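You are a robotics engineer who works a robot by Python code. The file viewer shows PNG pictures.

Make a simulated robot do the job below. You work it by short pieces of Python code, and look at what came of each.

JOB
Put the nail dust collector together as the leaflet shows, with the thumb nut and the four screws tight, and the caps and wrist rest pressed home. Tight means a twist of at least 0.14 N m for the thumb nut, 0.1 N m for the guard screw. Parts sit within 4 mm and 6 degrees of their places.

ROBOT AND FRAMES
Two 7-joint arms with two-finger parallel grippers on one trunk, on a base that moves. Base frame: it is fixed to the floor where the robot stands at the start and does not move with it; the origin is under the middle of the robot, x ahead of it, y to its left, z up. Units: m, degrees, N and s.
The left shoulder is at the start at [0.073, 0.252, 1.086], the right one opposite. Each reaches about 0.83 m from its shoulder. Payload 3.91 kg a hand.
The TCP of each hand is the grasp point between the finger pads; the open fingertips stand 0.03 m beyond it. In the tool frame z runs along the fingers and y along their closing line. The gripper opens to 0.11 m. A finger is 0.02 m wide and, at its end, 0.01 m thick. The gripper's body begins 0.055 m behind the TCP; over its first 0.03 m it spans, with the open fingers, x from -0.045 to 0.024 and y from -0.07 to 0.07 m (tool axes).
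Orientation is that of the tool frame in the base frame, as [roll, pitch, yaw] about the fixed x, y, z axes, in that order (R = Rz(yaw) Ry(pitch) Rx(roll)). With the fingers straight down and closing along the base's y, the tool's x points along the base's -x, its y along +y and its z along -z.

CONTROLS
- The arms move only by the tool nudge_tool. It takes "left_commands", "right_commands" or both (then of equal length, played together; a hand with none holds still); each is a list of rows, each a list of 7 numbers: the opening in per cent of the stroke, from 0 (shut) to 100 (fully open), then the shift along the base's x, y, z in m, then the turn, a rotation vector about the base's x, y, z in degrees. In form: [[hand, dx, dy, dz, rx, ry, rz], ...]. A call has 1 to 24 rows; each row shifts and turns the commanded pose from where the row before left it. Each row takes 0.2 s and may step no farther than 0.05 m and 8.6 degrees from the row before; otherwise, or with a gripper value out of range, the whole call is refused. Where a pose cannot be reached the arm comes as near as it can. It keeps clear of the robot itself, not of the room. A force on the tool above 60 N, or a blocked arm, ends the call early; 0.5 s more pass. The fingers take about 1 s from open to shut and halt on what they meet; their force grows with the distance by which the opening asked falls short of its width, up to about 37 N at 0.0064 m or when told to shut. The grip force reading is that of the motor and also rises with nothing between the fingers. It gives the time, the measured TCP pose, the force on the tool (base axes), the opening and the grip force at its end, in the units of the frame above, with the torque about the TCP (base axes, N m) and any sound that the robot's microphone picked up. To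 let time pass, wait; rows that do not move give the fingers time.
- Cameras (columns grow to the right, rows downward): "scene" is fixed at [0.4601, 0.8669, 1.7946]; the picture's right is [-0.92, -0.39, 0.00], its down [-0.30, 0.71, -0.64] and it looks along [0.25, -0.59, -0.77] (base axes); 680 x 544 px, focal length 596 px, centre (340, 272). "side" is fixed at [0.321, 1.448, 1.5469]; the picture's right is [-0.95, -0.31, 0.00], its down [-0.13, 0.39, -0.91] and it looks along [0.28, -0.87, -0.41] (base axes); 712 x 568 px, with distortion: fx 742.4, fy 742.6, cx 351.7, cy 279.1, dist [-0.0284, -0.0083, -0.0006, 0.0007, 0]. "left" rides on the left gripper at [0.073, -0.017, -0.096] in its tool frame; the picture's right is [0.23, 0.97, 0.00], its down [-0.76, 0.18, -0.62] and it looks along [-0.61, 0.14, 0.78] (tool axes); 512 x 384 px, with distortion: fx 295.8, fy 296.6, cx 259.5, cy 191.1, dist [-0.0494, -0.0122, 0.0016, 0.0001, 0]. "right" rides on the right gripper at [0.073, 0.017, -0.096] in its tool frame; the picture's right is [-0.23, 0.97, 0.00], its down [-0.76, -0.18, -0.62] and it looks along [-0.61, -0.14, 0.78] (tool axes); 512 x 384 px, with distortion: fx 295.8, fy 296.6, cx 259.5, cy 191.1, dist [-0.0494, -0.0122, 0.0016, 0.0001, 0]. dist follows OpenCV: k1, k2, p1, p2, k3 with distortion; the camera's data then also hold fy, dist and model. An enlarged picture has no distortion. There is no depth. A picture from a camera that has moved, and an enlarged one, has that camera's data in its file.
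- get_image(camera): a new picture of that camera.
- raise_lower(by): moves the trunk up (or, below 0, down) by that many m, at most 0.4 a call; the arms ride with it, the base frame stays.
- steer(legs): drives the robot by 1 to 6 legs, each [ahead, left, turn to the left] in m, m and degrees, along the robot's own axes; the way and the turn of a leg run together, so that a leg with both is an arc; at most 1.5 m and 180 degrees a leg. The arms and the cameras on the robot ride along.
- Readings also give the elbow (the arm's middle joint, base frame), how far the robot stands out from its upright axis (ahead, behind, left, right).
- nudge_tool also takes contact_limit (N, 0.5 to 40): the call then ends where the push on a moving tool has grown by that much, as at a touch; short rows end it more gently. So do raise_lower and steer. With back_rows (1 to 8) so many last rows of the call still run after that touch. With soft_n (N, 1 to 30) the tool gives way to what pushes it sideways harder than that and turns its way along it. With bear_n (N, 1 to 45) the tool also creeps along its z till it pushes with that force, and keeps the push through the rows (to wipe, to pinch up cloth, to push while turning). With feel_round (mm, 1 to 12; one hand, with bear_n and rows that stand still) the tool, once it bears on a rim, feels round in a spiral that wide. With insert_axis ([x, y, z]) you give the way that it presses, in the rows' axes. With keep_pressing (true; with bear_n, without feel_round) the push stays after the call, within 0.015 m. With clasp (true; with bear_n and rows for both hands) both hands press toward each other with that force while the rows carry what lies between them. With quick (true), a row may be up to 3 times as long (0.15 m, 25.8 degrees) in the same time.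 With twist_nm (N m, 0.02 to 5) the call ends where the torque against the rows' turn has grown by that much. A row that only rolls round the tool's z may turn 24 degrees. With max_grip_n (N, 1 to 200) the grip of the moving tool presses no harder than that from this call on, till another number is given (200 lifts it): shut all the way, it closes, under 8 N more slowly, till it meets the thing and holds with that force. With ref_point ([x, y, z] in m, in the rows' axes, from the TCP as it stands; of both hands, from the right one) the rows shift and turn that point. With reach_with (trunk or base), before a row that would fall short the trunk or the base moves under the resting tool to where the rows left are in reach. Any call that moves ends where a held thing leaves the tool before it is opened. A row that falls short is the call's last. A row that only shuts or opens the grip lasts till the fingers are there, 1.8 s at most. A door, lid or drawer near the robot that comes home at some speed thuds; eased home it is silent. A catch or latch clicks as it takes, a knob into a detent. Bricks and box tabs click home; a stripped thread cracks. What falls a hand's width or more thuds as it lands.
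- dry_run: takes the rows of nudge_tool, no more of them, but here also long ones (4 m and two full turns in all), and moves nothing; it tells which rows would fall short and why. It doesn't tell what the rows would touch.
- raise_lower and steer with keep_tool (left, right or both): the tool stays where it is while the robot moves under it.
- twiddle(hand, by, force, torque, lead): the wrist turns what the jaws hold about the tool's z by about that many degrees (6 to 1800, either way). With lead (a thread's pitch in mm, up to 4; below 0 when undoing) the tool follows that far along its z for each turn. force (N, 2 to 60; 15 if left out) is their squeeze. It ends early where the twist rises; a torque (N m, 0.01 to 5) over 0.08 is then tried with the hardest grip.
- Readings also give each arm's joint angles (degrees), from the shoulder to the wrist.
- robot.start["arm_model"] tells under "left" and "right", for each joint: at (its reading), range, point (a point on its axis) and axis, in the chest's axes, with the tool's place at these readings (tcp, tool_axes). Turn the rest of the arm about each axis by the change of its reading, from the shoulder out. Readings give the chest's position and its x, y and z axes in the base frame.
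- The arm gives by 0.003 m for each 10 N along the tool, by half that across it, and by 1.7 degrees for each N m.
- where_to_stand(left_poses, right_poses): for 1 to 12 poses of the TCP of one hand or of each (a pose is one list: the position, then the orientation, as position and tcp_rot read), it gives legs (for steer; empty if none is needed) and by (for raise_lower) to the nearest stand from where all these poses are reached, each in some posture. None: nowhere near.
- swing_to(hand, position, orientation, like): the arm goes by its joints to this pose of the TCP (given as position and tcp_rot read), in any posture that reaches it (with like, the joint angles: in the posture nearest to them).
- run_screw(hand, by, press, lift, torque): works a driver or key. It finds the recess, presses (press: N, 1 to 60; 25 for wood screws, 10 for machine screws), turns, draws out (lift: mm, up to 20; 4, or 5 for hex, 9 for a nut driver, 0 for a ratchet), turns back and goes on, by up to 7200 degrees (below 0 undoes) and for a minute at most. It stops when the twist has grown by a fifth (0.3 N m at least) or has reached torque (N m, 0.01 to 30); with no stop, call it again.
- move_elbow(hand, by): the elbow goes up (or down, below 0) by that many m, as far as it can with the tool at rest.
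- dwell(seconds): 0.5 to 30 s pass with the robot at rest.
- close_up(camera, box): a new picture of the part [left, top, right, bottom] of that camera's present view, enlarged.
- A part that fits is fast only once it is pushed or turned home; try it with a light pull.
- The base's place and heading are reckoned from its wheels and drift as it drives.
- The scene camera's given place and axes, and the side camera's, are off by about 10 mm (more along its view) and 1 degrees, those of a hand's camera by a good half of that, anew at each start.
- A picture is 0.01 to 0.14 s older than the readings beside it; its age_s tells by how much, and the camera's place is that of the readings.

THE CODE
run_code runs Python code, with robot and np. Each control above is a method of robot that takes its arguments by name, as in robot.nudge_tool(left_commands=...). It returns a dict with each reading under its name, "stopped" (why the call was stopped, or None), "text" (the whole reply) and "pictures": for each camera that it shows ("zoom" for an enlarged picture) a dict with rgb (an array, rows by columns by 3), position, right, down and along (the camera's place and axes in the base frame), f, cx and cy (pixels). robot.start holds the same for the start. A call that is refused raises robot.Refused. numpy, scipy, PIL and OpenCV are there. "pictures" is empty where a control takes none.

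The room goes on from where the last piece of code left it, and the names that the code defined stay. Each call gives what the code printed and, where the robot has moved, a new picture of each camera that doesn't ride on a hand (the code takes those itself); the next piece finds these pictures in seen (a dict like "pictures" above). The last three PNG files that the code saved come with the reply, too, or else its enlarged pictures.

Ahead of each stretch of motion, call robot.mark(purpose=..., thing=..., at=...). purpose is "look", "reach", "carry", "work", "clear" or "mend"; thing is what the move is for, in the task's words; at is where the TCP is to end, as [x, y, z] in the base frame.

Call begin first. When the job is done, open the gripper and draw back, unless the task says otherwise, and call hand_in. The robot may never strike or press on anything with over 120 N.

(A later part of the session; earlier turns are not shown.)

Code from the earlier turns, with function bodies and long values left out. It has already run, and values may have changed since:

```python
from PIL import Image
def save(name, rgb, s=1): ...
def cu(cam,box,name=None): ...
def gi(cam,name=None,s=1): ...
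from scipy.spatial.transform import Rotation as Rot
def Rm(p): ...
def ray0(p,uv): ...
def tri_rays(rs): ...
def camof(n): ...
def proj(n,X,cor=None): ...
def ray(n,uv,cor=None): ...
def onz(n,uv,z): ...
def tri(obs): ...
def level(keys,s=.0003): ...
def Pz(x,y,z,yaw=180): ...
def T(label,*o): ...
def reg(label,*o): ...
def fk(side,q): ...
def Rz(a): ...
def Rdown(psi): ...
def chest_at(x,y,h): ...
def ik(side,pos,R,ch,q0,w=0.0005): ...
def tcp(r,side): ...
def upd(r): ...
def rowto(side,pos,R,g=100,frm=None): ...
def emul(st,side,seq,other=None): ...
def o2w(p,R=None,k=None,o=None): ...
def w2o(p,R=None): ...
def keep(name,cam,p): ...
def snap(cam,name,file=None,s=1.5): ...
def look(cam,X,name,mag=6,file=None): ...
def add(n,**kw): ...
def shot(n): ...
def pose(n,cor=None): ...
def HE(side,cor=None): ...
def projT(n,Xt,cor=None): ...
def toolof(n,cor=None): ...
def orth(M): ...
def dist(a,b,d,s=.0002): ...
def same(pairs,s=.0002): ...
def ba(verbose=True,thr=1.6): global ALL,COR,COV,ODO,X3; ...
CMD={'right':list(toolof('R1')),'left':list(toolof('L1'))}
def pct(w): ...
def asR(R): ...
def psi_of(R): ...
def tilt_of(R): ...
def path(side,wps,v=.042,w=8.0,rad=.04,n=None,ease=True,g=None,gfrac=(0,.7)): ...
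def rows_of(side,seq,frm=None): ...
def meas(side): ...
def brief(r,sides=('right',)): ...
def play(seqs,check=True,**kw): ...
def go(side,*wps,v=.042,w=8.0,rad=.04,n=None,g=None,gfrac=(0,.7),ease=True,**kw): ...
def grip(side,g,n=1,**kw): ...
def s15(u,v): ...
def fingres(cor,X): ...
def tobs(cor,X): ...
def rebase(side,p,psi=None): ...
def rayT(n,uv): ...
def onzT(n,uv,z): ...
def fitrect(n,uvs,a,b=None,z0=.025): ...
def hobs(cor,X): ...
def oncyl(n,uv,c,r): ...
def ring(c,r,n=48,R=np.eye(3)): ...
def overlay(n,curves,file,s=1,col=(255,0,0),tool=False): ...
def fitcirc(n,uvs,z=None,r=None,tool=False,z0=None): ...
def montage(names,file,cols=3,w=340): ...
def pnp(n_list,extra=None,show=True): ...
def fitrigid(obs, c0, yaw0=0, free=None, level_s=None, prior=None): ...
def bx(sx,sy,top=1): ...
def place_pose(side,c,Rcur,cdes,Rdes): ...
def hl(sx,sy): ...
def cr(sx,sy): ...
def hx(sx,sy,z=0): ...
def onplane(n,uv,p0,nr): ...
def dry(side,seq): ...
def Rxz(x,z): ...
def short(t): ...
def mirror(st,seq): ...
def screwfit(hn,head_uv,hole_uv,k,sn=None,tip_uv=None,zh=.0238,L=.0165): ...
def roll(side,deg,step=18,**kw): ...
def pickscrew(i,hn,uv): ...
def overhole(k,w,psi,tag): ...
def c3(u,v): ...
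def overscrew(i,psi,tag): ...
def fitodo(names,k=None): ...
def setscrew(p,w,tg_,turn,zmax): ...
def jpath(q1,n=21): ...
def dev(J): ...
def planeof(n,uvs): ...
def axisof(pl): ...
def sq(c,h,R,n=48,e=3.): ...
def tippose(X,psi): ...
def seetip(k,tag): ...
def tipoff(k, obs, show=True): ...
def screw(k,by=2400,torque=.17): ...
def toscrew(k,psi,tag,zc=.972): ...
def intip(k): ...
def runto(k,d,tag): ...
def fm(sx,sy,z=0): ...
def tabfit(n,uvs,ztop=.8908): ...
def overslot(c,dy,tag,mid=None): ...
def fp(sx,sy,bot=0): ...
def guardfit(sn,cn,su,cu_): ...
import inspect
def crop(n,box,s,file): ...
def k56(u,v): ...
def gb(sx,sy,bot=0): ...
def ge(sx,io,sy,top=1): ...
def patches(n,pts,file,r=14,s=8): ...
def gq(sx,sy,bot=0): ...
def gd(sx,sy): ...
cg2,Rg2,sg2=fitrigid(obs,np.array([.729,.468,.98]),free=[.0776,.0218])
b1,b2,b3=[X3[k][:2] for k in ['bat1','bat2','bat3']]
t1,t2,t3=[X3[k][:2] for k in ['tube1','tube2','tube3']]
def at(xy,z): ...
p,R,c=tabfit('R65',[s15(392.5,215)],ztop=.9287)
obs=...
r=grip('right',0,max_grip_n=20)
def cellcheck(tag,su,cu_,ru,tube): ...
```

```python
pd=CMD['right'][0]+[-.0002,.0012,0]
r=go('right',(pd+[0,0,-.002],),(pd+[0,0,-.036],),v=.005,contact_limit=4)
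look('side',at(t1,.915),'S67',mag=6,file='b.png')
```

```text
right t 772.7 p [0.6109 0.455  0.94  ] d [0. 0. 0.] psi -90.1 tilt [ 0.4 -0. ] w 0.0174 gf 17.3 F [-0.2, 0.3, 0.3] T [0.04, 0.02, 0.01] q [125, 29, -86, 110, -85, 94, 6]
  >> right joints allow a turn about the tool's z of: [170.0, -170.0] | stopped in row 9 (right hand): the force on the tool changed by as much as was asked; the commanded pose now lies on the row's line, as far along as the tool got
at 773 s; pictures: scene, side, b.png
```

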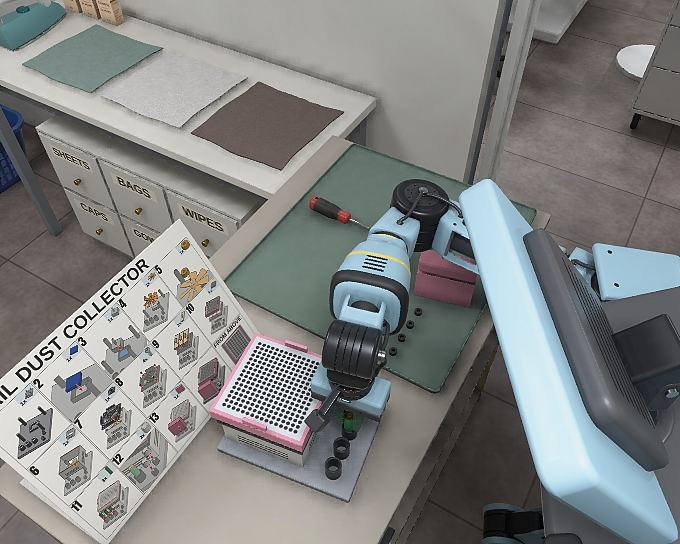

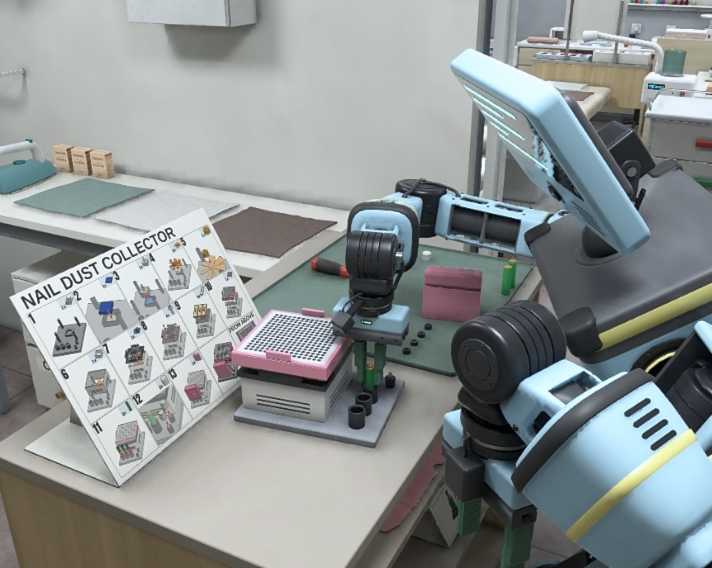

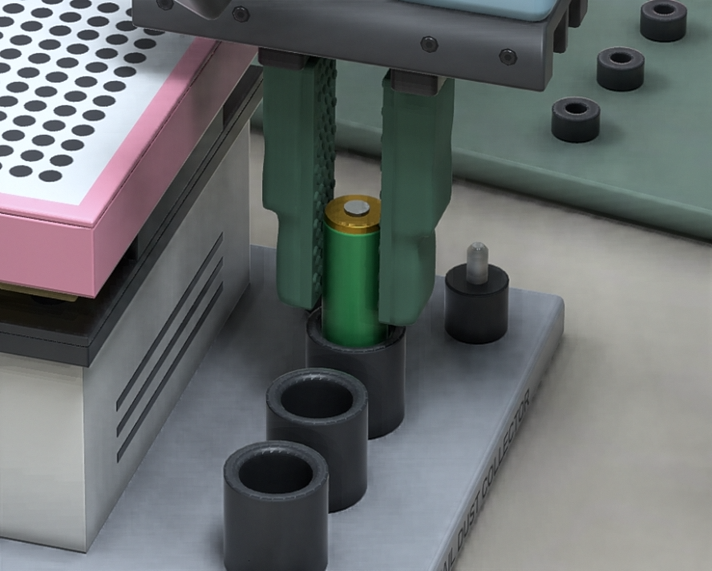

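```python
def tocell(b,tag,g0=.026):
    p0=CMD['right'][0].copy()
    robot.mark(purpose='clear',thing='cell',at=w2o(at(p0,.99)).tolist())
    grip('right',pct(g0))
    robot.mark(purpose='reach',thing='cell',at=w2o(at(b,.93)).tolist())
    go('right',(at(p0,.995),),([.565,.17,1.025],),([.52,.04,1.022],),(at(b,1.0),-90),(at(b,.968),),rad=.025,g=pct(.036),gfrac=(.25,.7))
    snap('right','R'+tag,'a.png'); look('side',at(b,.93),'S'+tag,mag=6,file='b.png')
tocell(b1,'68')
```

```text
right t 773.2 p [0.6108 0.455  0.94  ] d [-0.1 -0.   0. ] psi -90.1 tilt [ 0.4 -0. ] w 0.0262 gf 0.0 F [-0.2, 0.8, -0.4] T [-0.01, 0.02, 0.02] q [125, 29, -86, 110, -85, 94, 6]
  >> left_mean force: [0.09, 0.03, 0.06] | right_mean force: [-0.13, 0.31, -0.04] | right joints allow a turn about the tool's z of: [170.0, -170.0]
right t 777.0 p [ 0.4544 -0.0468  0.9684] d [ 0.4 -1.3  0.4] psi -90.0 tilt [-0.2  0.3] w 0.0354 gf 0.1 F [-0.1, 0.0, 0.3] T [0.01, -0.01, -0.02] q [110, 132, -70, 132, -76, 94, -75]
  >> right joints allow a turn about the tool's z of: [260.0, -100.0]
at 777 s; pictures: scene, side, a.png, b.png
```

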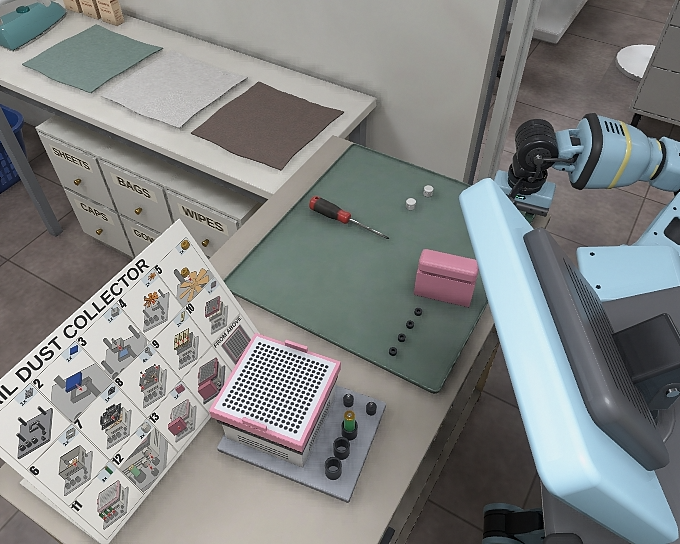

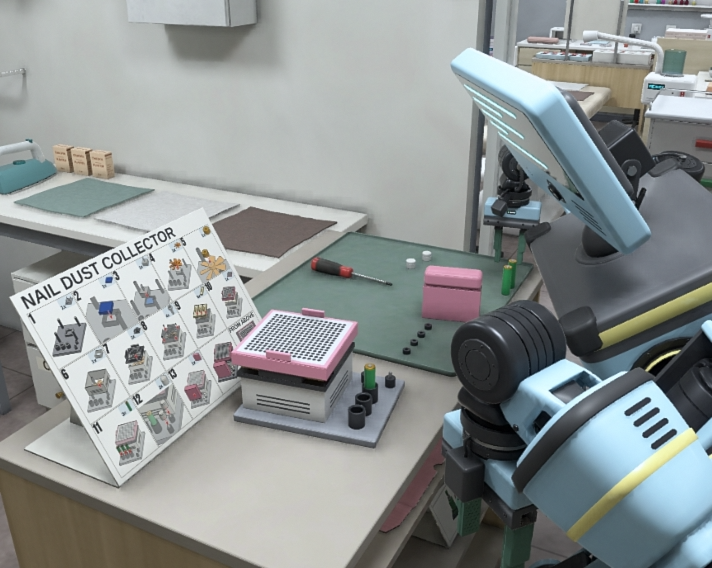

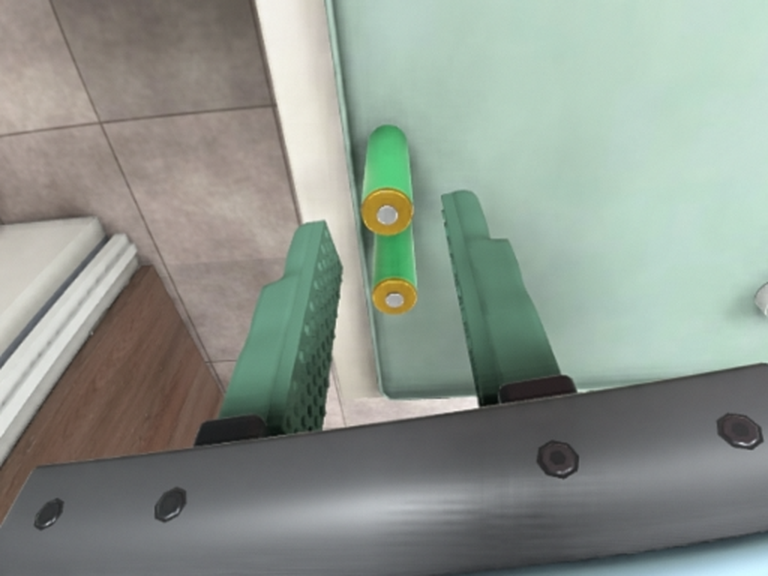

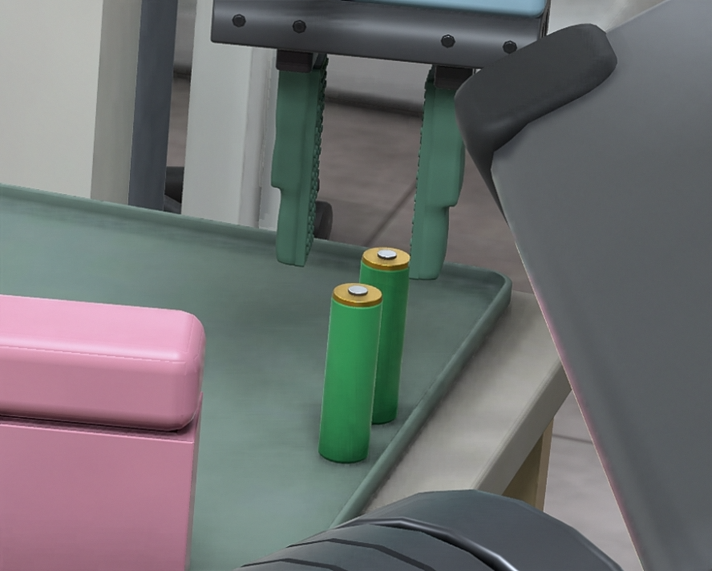

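```python
def carrycell(pic,uv,t,tag):
    p,R,c=tabfit(pic,[s15(*uv)],ztop=.9287); print(p,c)
    assert np.linalg.norm(c[:2]-p[:2])<.004
    rebase('right',p)
    go('right',(at(c,.955),),(at(c,.930),),v=.018,g=pct(.028))
    r=grip('right',0,max_grip_n=20)
    robot.mark(purpose='carry',thing='cell',at=w2o(at(t,.94)).tolist())
    go('right',(at(c,1.025),),([.51,.025,1.05],),([.565,.16,1.05],),(at(t,1.03),),(at(t,.974),),rad=.022,v=.038)
    snap('right','R'+tag,'a.png');look('side',at(t,.915),'S'+tag,mag=6,file='b.png');look('scene',at(t,.915),'C'+tag,mag=6,file='c.png')
carrycell('R68',(387,215),t2,'69')
```

```text
tab in tool [ 0.9 -0.5 39.8]
[ 0.4553 -0.0452  0.9684] [ 0.4545 -0.0442  0.9287]
right t 778.5 p [ 0.4536 -0.0444  0.9302] d [-0.9 -0.1  0.2] psi -90.0 tilt [-0.3  0.3] w 0.0281 gf 0.0 F [-0.2, 0.3, -0.4] T [0.01, -0.02, 0.02] q [110, 133, -77, 134, -81, 88, -74]
  >> right joints allow a turn about the tool's z of: [250.0, -100.0]
right t 779.5 p [ 0.4536 -0.0444  0.9303] d [-0.9 -0.1  0.3] psi -90.0 tilt [-0.2  0.3] w 0.0171 gf 17.8 F [-0.4, -0.6, -0.4] T [0.03, -0.01, 0.0] q [110, 133, -77, 134, -81, 88, -74]
  >> left_mean force: [-0.02, 0.1, 0.02] | right_mean force: [-0.03, -0.11, -0.12] | right joints allow a turn about the tool's z of: [250.0, -100.0]
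Traceback (most recent call last):
  File "code154", line 10, in <module>
    carrycell('R68',(387,215),t2,'69')
    ~~~~~~~~~^^^^^^^^^^^^^^^^^^^^^^^^^
  File "code154", line 8, in carrycell
    go('right',(at(c,1.025),),([.51,.025,1.05],),([.565,.16,1.05],),(at(t,1.03),),(at(t,.974),),rad=.022,v=.038)
    ~~^^^^^^^^^^^^^^^^^^^^^^^^^^^^^^^^^^^^^^^^^^^^^^^^^^^^^^^^^^^^^^^^^^^^^^^^^^^^^^^^^^^^^^^^^^^^^^^^^^^^^^^^^^
  File "code30", line 64, in go
    return play({side:path(side,wps,v,w,rad,n,ease,g,gfrac)},**kw)
  File "code30", line 56, in play
    if 'every row is in reach' not in d: raise RuntimeError(d)
                                         ^^^^^^^^^^^^^^^^^^^^^
RuntimeError: right hand would fall short: row 17, 18, 19 (row 17: joint 2 at its end (1 is at the shoulder); short by 0.007 m and 0.0 degrees; another posture of the arm reaches the last pose; with reach_with the robot looks for a place from which the rows are in reach)
at 780 s; pictures: scene, side
```

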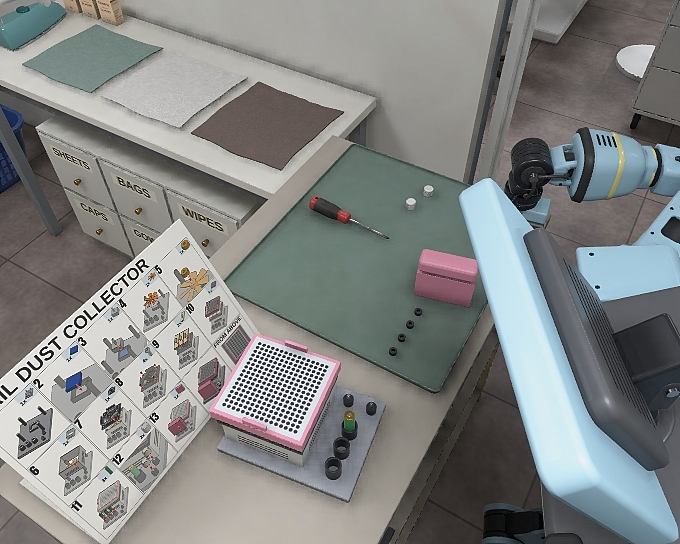

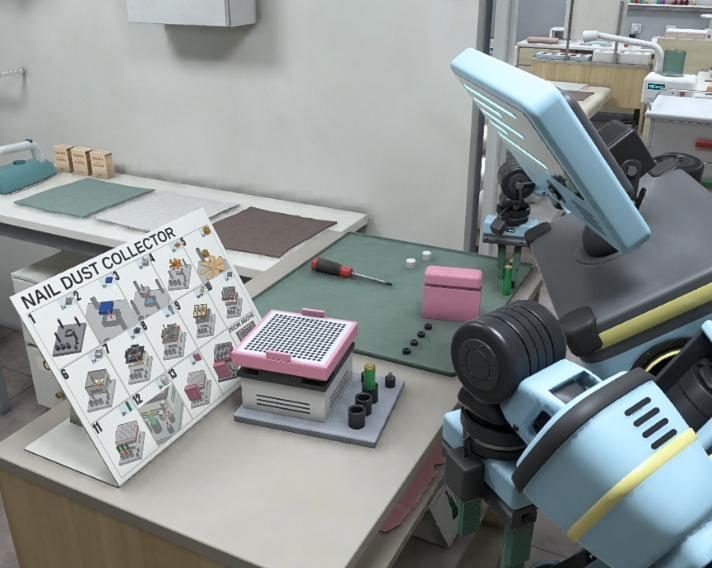

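```python
def tryp(side,*wps,v=.038,w=8,rad=.022):
    q=path(side,wps,v,w,rad,None,True,None,(0,.7)); 
    if len(q)>24: q=[q[i] for i in np.unique(np.linspace(0,len(q)-1,24).round().astype(int))]
    return len(q),robot.dry_run(**{side+'_commands':rows_of(side,q)})['text'][:160]
c=CMD['right'][0].copy()
alts={'A':[(at(c,1.0),),([.55,.02,1.045],),([.59,.15,1.045],),(at(t2,1.03),),(at(t2,.974),)],
'B':[(at(c,.985),),([.58,.01,1.043],),([.62,.15,1.043],),(at(t2,1.025),),(at(t2,.974),)],
'C':[(at(c,.97),),([.66,.02,1.005],),([.66,.17,1.005],),(at(t2+[0,-.1],1.025),),(at(t2,1.025),),(at(t2,.974),)]}
for k,w in alts.items(): print(k,tryp('right',*w))
```

```text
A (21, 'every row is in reach')
B (21, 'every row is in reach')
C (22, 'every row is in reach')
at 780 s; pictures: scene, side
```

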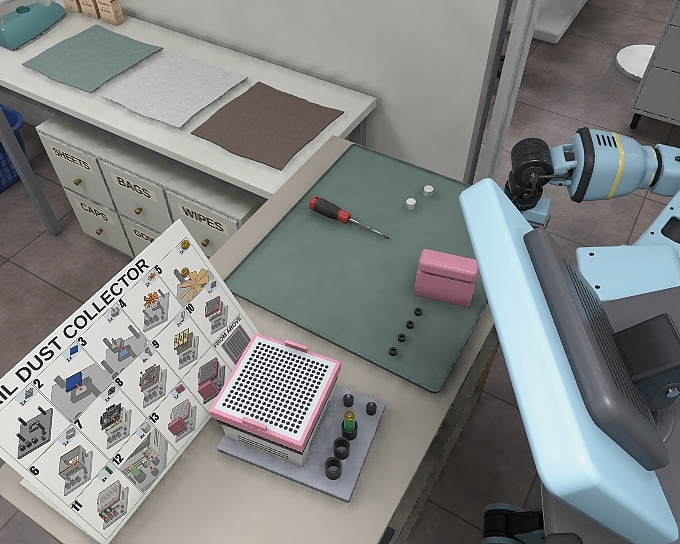

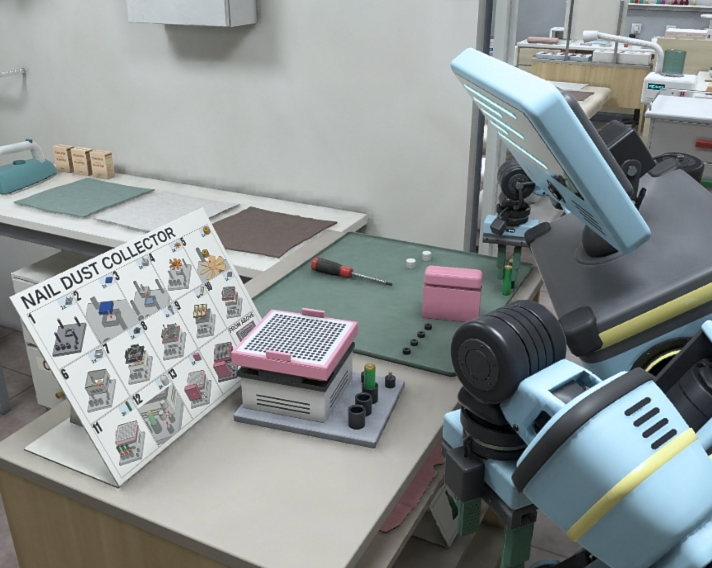

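```python
def carry2(t,tag):
    c=CMD['right'][0].copy()
    robot.mark(purpose='carry',thing='cell',at=w2o(at(t,.94)).tolist())
    go('right',(at(c,.975),),([.66,.02,1.005],),([.66,.17,1.01],),([.611,.385,1.025],),(at(t+[0,.0008],1.025),),(at(t+[0,.0008],.974),),rad=.022,v=.038)
    snap('right','R'+tag,'a.png');look('side',at(t,.915),'S'+tag,mag=6,file='b.png');look('scene',at(t,.915),'C'+tag,mag=6,file='c.png')
carry2(t2,'69')
```

```text
right t 784.4 p [0.6105 0.4904 0.9738] d [-0.5  0.1 -0.2] psi -90.0 tilt [-0.3  0.3] w 0.0171 gf 18.4 F [0.1, -1.2, -0.9] T [0.01, 0.0, 0.02] q [127, 22, -83, 104, -82, 97, 6]
  >> right joints allow a turn about the tool's z of: [170.0, -170.0]
at 784 s; pictures: scene, side, a.png, b.png, c.png
```

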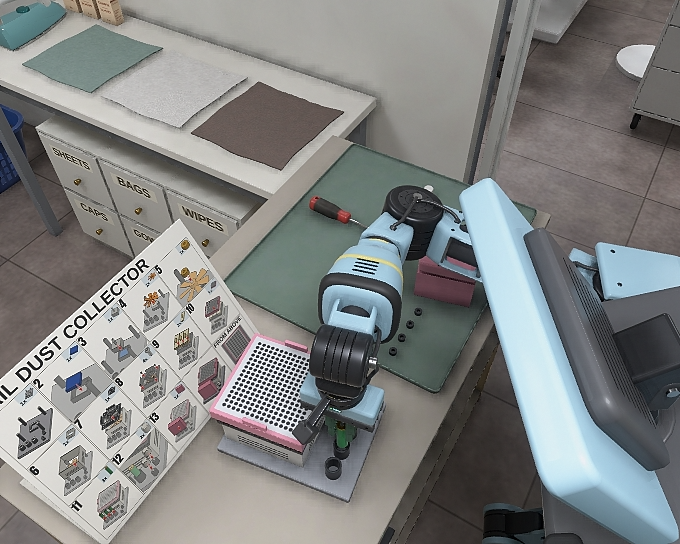

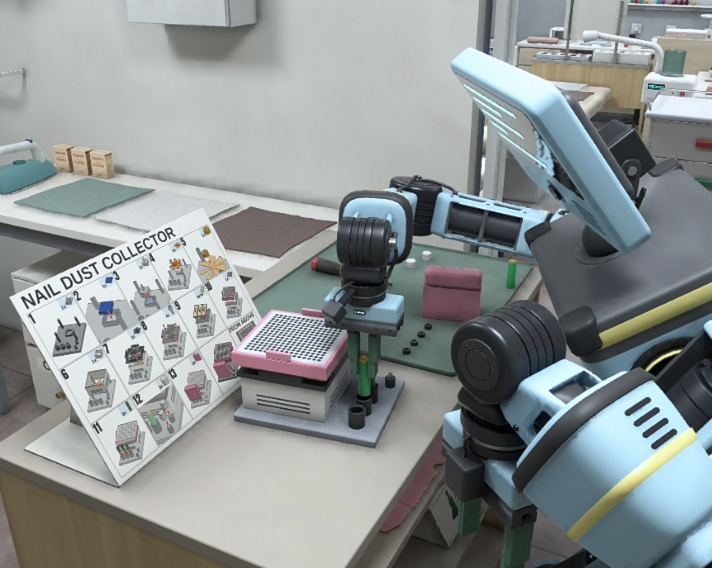

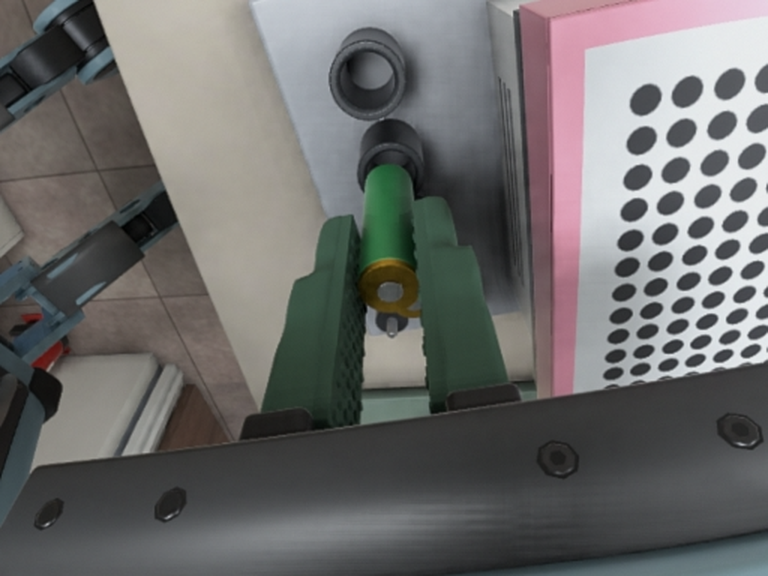

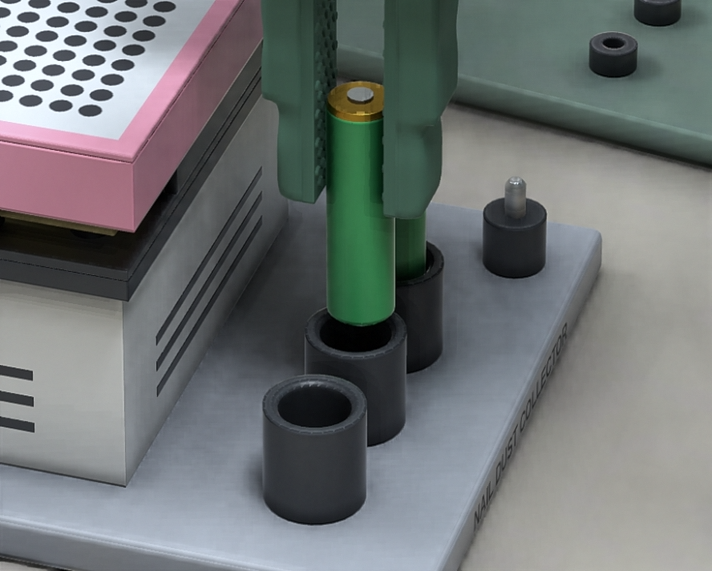

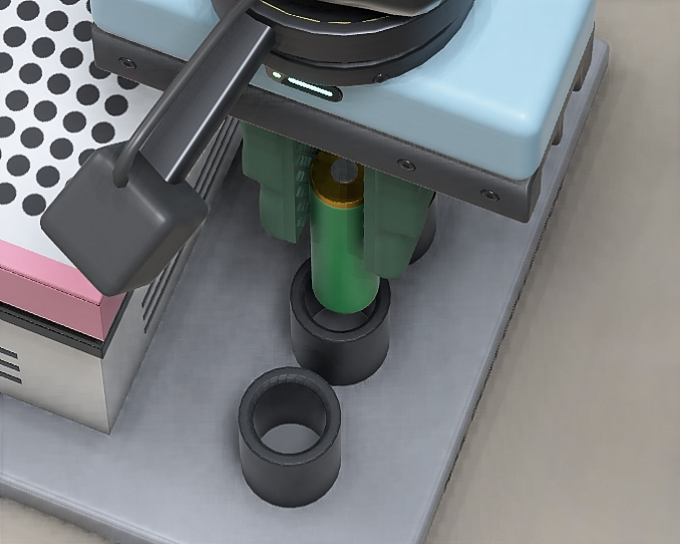

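```python
top=cellcheck('69',(360,93),(344,171),(390,292),'tube2')
zb=top[2]-.0645
print(onz('S69',(361.5,307),zb),onz('C69',(346,283),zb))
```

```text
top [0.6102 0.4893 0.9737] hand [0.6117 0.4896 0.9737] tube [0.611  0.4895 0.9025]
[0.6096 0.4898 0.9092] [0.6095 0.4895 0.9092]
at 784 s; pictures: a.png
```

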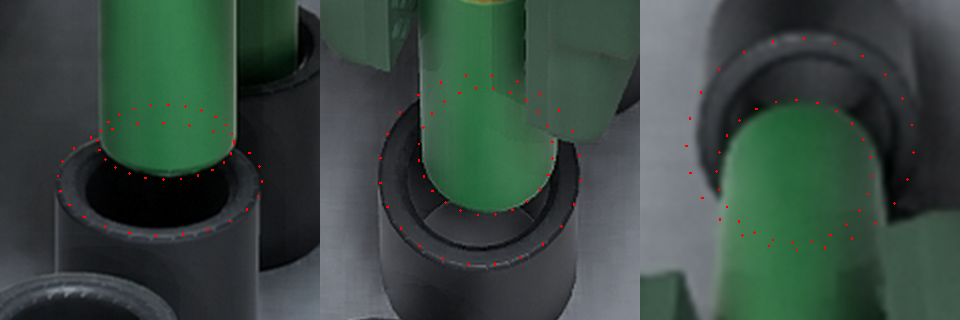

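```python
pd=CMD['right'][0]+[.0014,.0003,0]
r=go('right',(pd+[0,0,-.003],),(pd+[0,0,-.0375],),v=.005,contact_limit=4)
look('side',at(t2,.915),'S70',mag=6,file='b.png')
```

```text
right t 786.9 p [0.6104 0.4916 0.9393] d [0. 0. 0.] psi -90.0 tilt [-0.2  0.3] w 0.0171 gf 18.0 F [0.7, 0.3, 0.6] T [-0.01, 0.01, -0.01] q [124, 22, -85, 105, -85, 95, 6]
  >> right joints allow a turn about the tool's z of: [190.0, -170.0] | stopped in row 10 (right hand): the force on the tool changed by as much as was asked; the commanded pose now lies on the row's line, as far along as the tool got
at 787 s; pictures: scene, side, b.png
```

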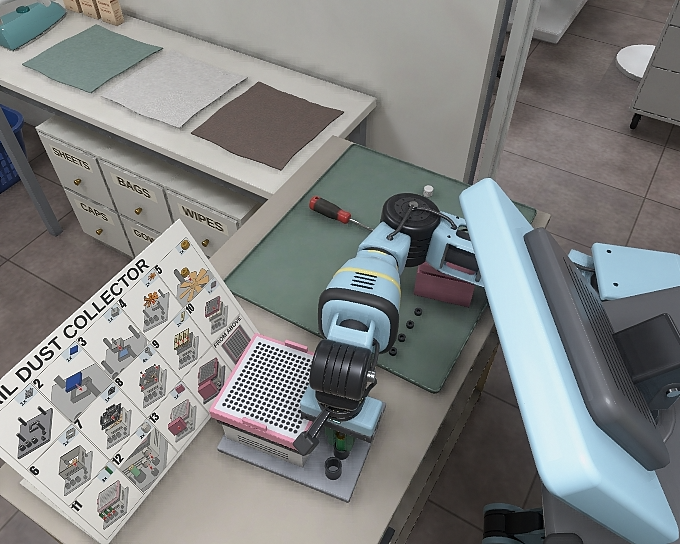

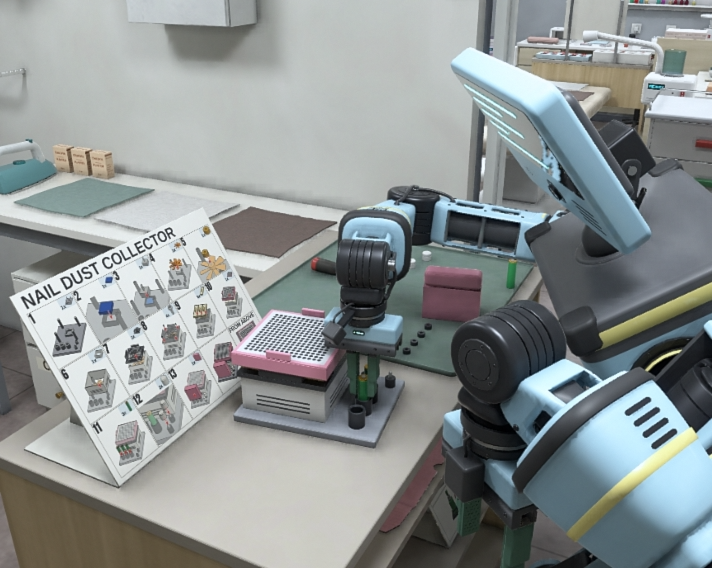

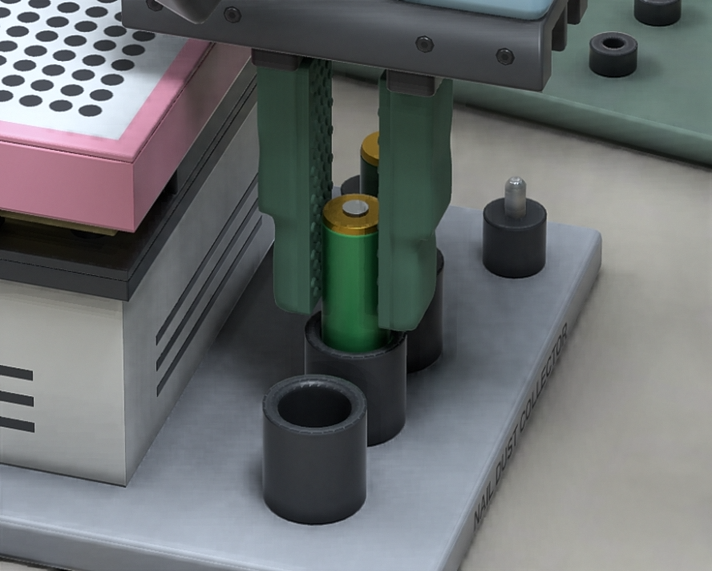

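```python
print(tryp('right',(at(CMD['right'][0],.995),),([.565,.17,1.025],),([.52,.04,1.022],),(at(b2,1.0),-90),(at(b2,.968),),v=.042,rad=.025))
tocell(b2,'71')
```

```text
(18, 'every row is in reach')
right t 787.5 p [0.6103 0.4916 0.9392] d [-0.1 -0.  -0.1] psi -90.0 tilt [-0.3  0.3] w 0.0262 gf 0.1 F [0.0, 0.7, -0.4] T [0.0, 0.04, -0.01] q [124, 22, -85, 105, -85, 95, 6]
  >> left_mean force: [-0.06, 0.18, 0.18] | right_mean force: [-0.26, 0.2, 0.22] | right joints allow a turn about the tool's z of: [190.0, -170.0]
right t 791.4 p [ 0.4487 -0.0839  0.9691] d [ 0.8 -1.6  1.1] psi -89.9 tilt [-0.1 -0.3] w 0.0363 gf 0.0 F [-0.8, 0.0, 0.2] T [-0.03, 0.0, 0.04] q [113, 134, -72, 127, -79, 96, -82]
  >> right joints allow a turn about the tool's z of: [260.0, -90.0]
at 791 s; pictures: scene, side, a.png, b.png
```

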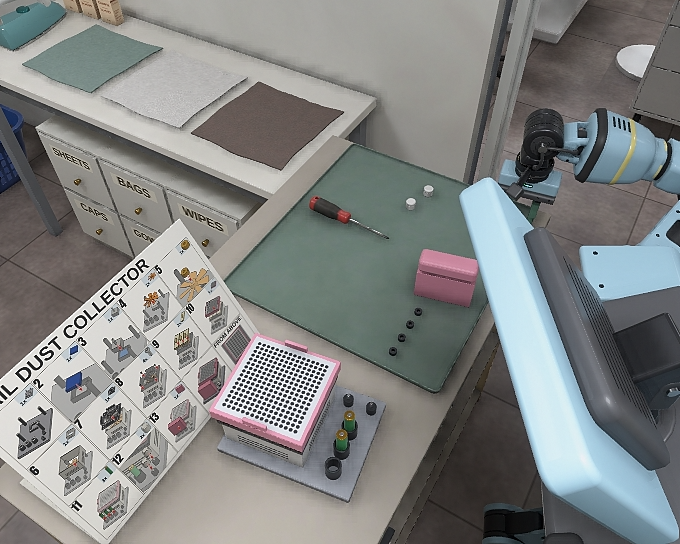

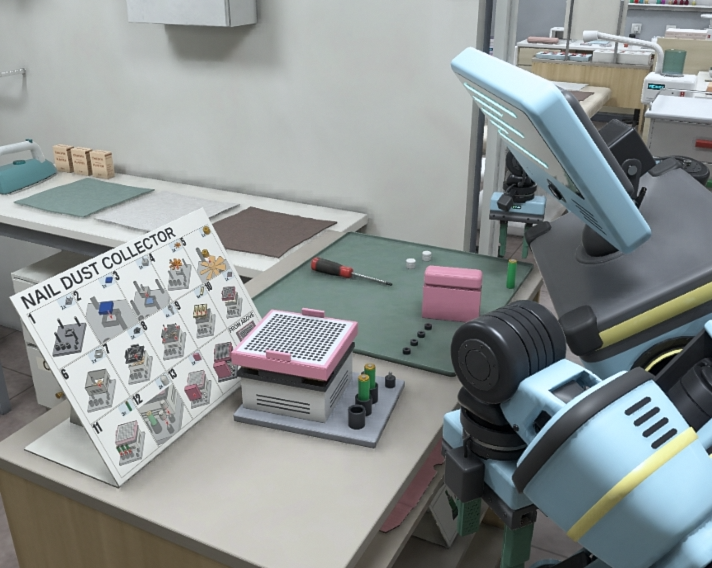

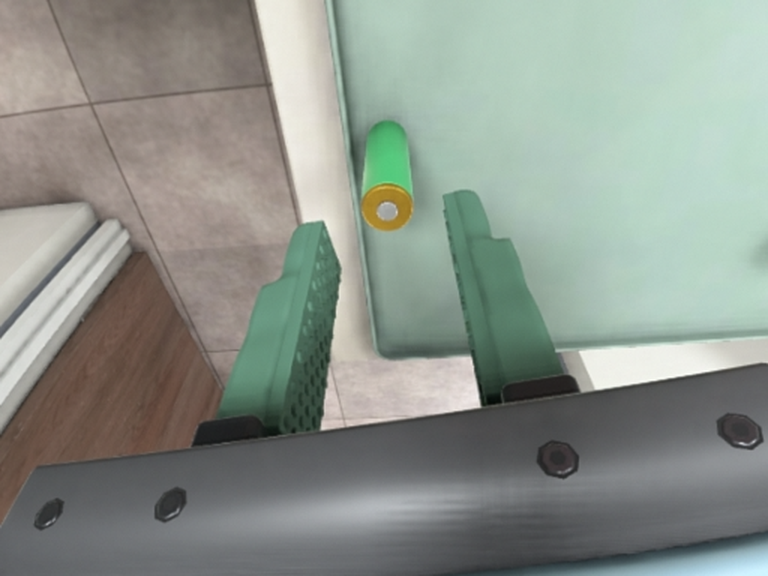

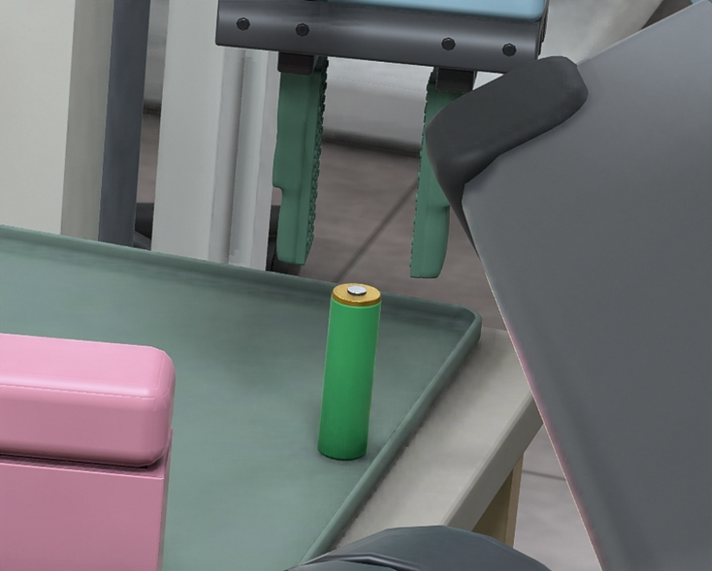

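```python
p,R,c=tabfit('R71',[s15(387,211)],ztop=.9287); print(p,c)
assert np.linalg.norm(c[:2]-p[:2])<.004
rebase('right',p)
go('right',(at(c,.955),),(at(c,.930),),v=.018,g=pct(.028))
r=grip('right',0,max_grip_n=20)
carry2(t3,'72')
```

```text
tab in tool [ 2.1 -0.3 40.3]
[ 0.4481 -0.0836  0.969 ] [ 0.4477 -0.0817  0.9287]
right t 792.7 p [ 0.4477 -0.0808  0.93  ] d [0.  0.9 0. ] psi -89.9 tilt [-0.1 -0.3] w 0.0281 gf 0.1 F [-0.7, -0.7, 0.2] T [0.01, 0.0, -0.01] q [112, 135, -80, 129, -83, 90, -82]
  >> right joints allow a turn about the tool's z of: [270.0, -90.0]
right t 793.5 p [ 0.4481 -0.0806  0.9301] d [0.4 1.1 0.1] psi -89.9 tilt [-0.1 -0.3] w 0.0173 gf 17.9 F [0.3, -0.3, -0.6] T [-0.02, 0.01, 0.04] q [112, 134, -80, 129, -83, 90, -82]
  >> left_mean force: [0.16, 0.0, 0.08] | right_mean force: [0.04, -0.22, 0.16] | right joints allow a turn about the tool's z of: [270.0, -90.0]
right t 798.8 p [0.6103 0.5273 0.9737] d [-0.6  1.1 -0.3] psi -89.9 tilt [-0.1 -0.3] w 0.0173 gf 18.2 F [0.2, 0.5, -1.3] T [0.0, -0.02, 0.0] q [130, 16, -87, 97, -80, 94, 6]
  >> right joints allow a turn about the tool's z of: [170.0, -170.0]
at 799 s; pictures: scene, side, a.png, b.png, c.png
```

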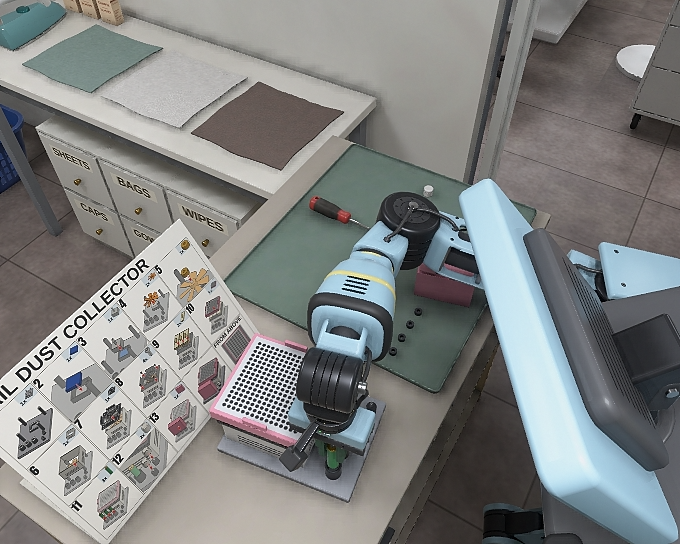

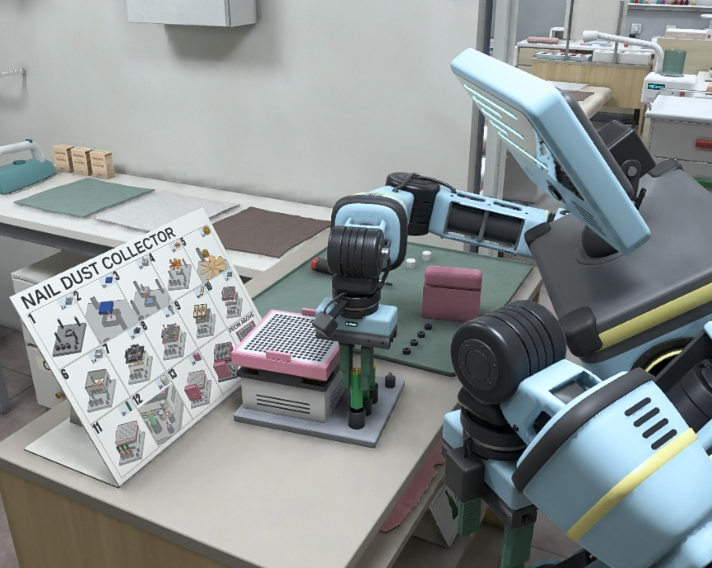

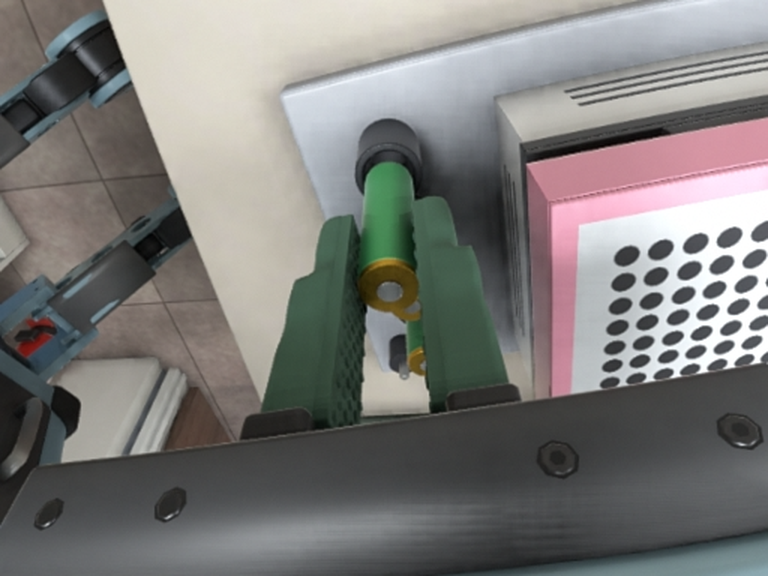

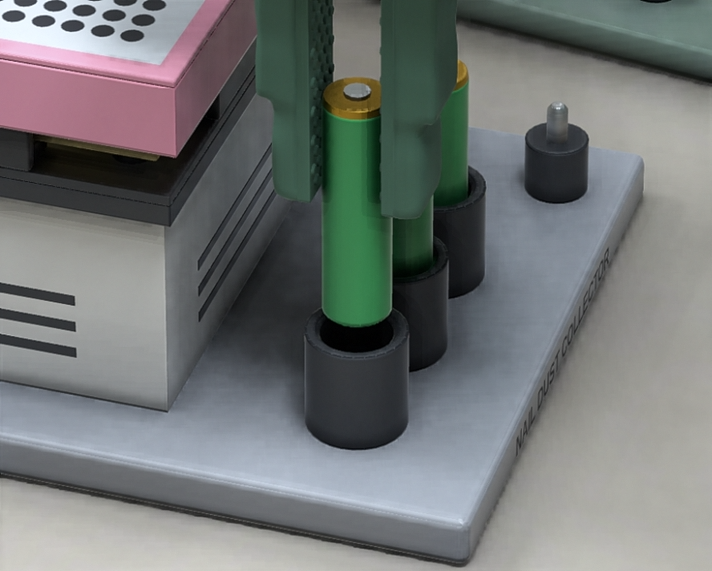

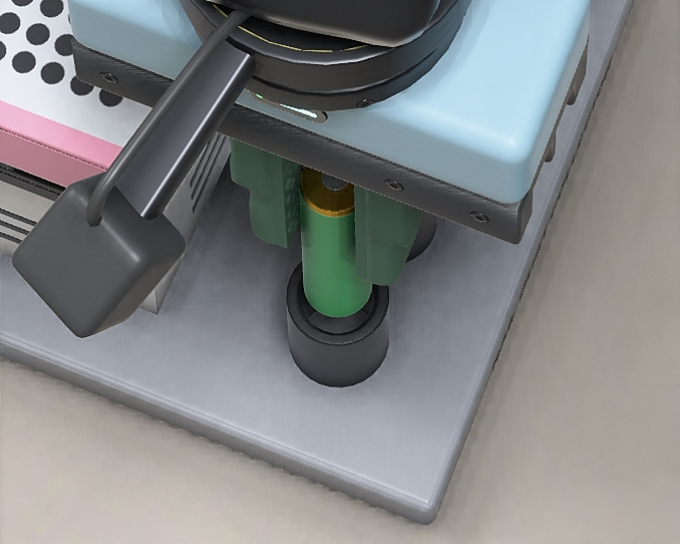

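```python
top=cellcheck('72',(357,90),(335,179),(390,291),'tube3')
d=X3['tube3'][:2]+[0,.0003]-top[:2]; print(d)
assert np.linalg.norm(d)<.002
pd=CMD['right'][0]+[d[0]*.7,d[1]*.7,0]
r=go('right',(pd+[0,0,-.003],),(pd+[0,0,-.0375],),v=.005,contact_limit=4)
look('side',at(t3,.915),'S73',mag=6,file='b.png')
```

```text
top [0.6107 0.5262 0.9733] hand [0.6102 0.5265 0.9733] tube [0.6109 0.5254 0.9025]
[ 0.0001 -0.0005]
right t 801.2 p [0.6098 0.5266 0.9397] d [0. 0. 0.] psi -89.9 tilt [-0.1 -0.3] w 0.0173 gf 18.3 F [-0.8, 1.6, 0.8] T [0.01, 0.01, 0.0] q [128, 16, -89, 99, -83, 92, 6]
  >> right joints allow a turn about the tool's z of: [170.0, -170.0] | stopped in row 9 (right hand): the force on the tool changed by as much as was asked; the commanded pose now lies on the row's line, as far along as the tool got
at 801 s; pictures: scene, side, a.png, b.png
```

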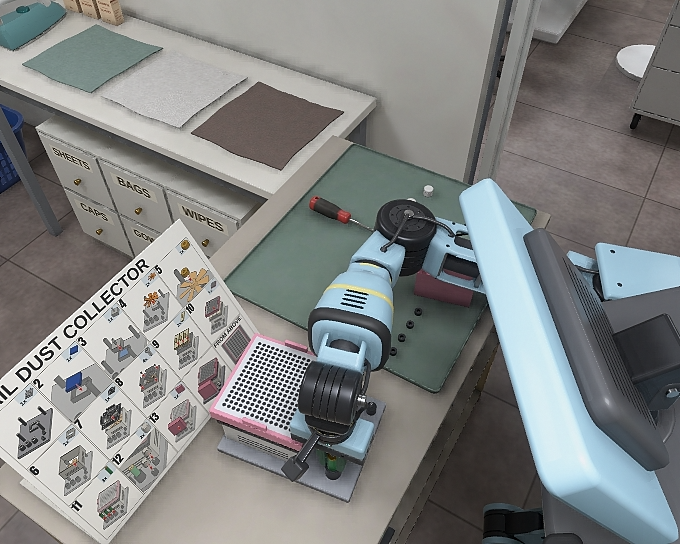

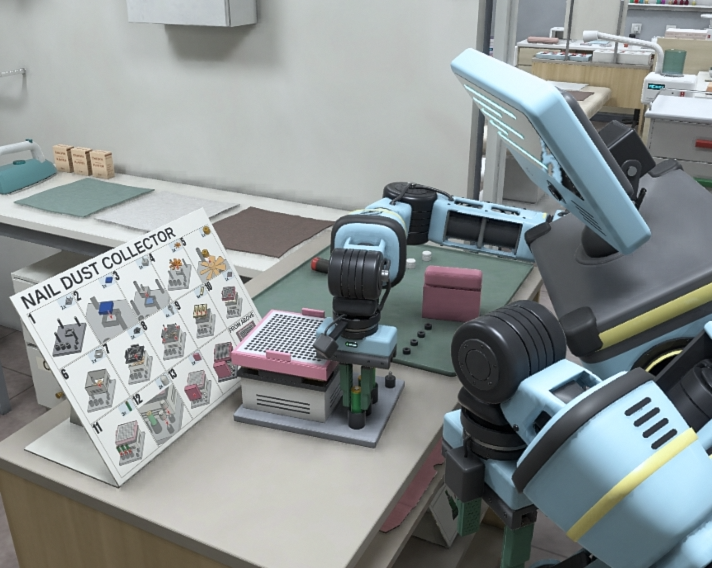

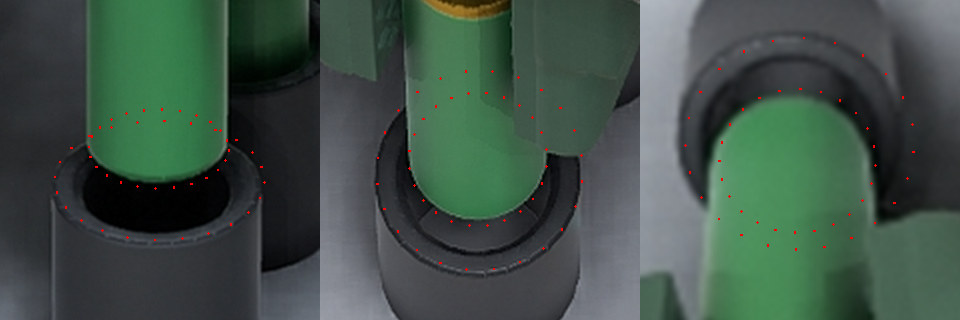

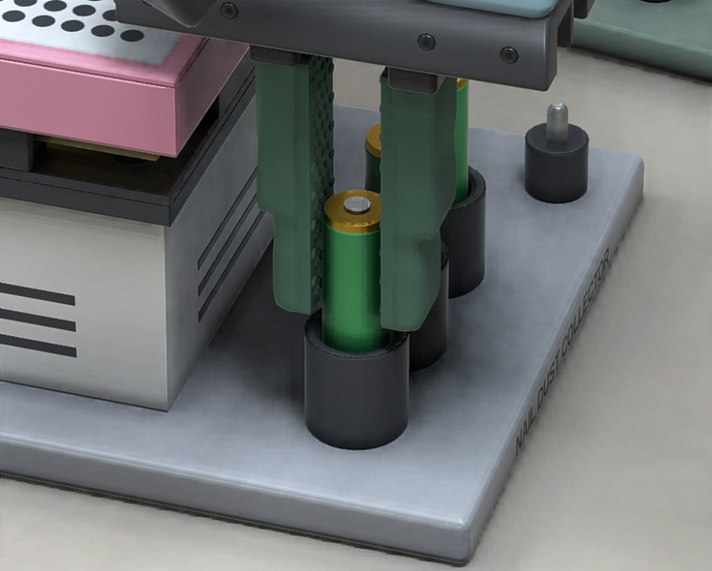

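```python
def tiles(items,file,half=70,s=3):
    ims=[]
    for n,X,curves in items:
        k=s*(2 if n[0] in 'RL' else 1)
        overlay(n,curves,'t.png',s=k); u,v=(proj(n,np.array(X))+.5)*k; h=half*s
        ims.append(Image.open('t.png').crop((int(u-h),int(v-h),int(u+h),int(v+h))))
    w=2*half*s; cols=min(3,len(ims)); o=Image.new('RGB',(w*cols,w*int(np.ceil(len(ims)/cols)))); [o.paste(m,(w*(i%cols),w*(i//cols))) for i,m in enumerate(ims)]; o.save(file)
def pinc(k,zb=.889,rb=.009): return [ring(at(X3[k],zb),rb,20),ring(at(X3[k],.875),rb,20),ring(at(X3[k],.899),.003,8)]
def capc(k): return [ring(at(X3[k],.8648),.010,20),ring(at(X3[k],.879),.010,20),ring(at(X3[k],.881),.008,12)]
tiles([('S69',at(X3['pin2'],.888),pinc('pin2')),('S58',at(X3['pin1'],.888),pinc('pin1')),('C58',at(X3['pin1'],.888),pinc('pin1')),('C65',at(X3['pin2'],.888),pinc('pin2')),('S60',at(X3['cap1'],.873),capc('cap1')),('C60',at(X3['cap1'],.873),capc('cap1'))],'a.png',half=55,s=3)
```

```text
at 801 s; pictures: a.png
```

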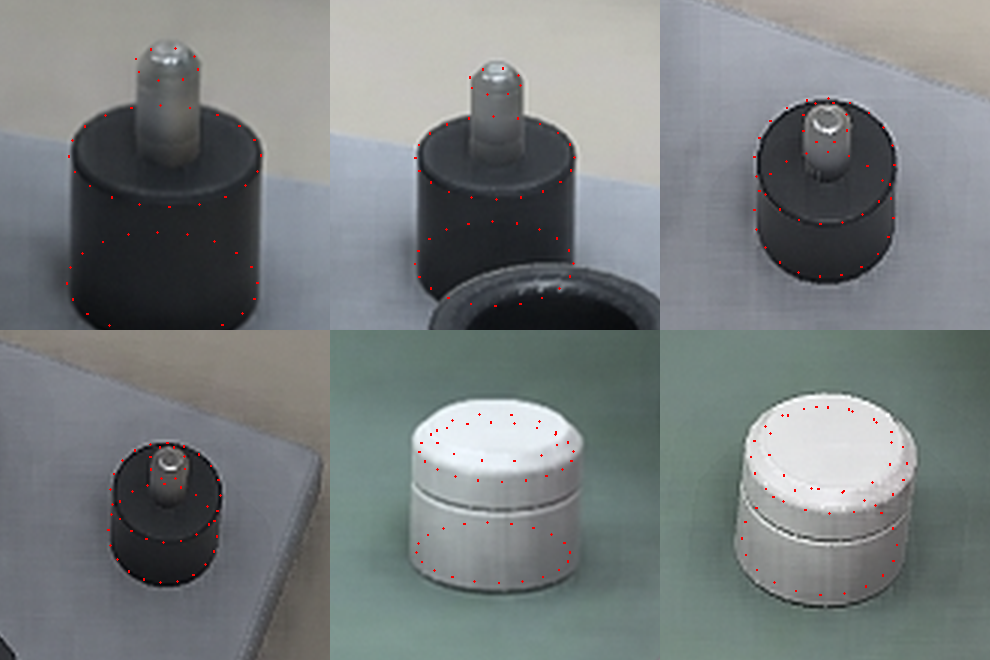

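```python
def Rl(psi,th): return Rz(psi)@Rot.from_euler('y',-th,degrees=True).as_matrix()@Rdown(0)
GT=np.array([0,0,.024])
def gp(G,R): return (np.array(G,float)-R@GT,R)
k1,k2=X3['cap1'][:2],X3['cap2'][:2]; q1,q2=X3['pin1'][:2],X3['pin2'][:2]
Rp=Rl(-60,20); Rq=Rl(0,20); print(Rp.round(2),Rq.round(2))
p0=CMD['right'][0].copy()
wps=[(at(p0,.995),),([.615,.40,1.01],),([.675,.12,1.015],Rl(-70,10)),gp(at(k1,.93),Rp),gp(at(k1,.897),Rp)]
print(tryp('right',*wps))
print(dry('right',[(w[0],w[1] if len(w)>1 else -90) for w in wps]+[gp(at(k1,.875),Rp),gp(at(k1,.93),Rp),gp([.69,.12,.96],Rl(-30,20)),gp([.634,.33,.945],Rq),gp(at(q1,.93),Rq),gp(at(q1,.899),Rq)]))
```

```text
[[-0.47  0.87  0.17]
 [ 0.81  0.5  -0.3 ]
 [-0.34  0.   -0.94]] [[-0.94  0.    0.34]
 [ 0.    1.    0.  ]
 [-0.34  0.   -0.94]]
(21, 'every row is in reach')
every row is in reach
at 801 s; pictures: scene, side
```

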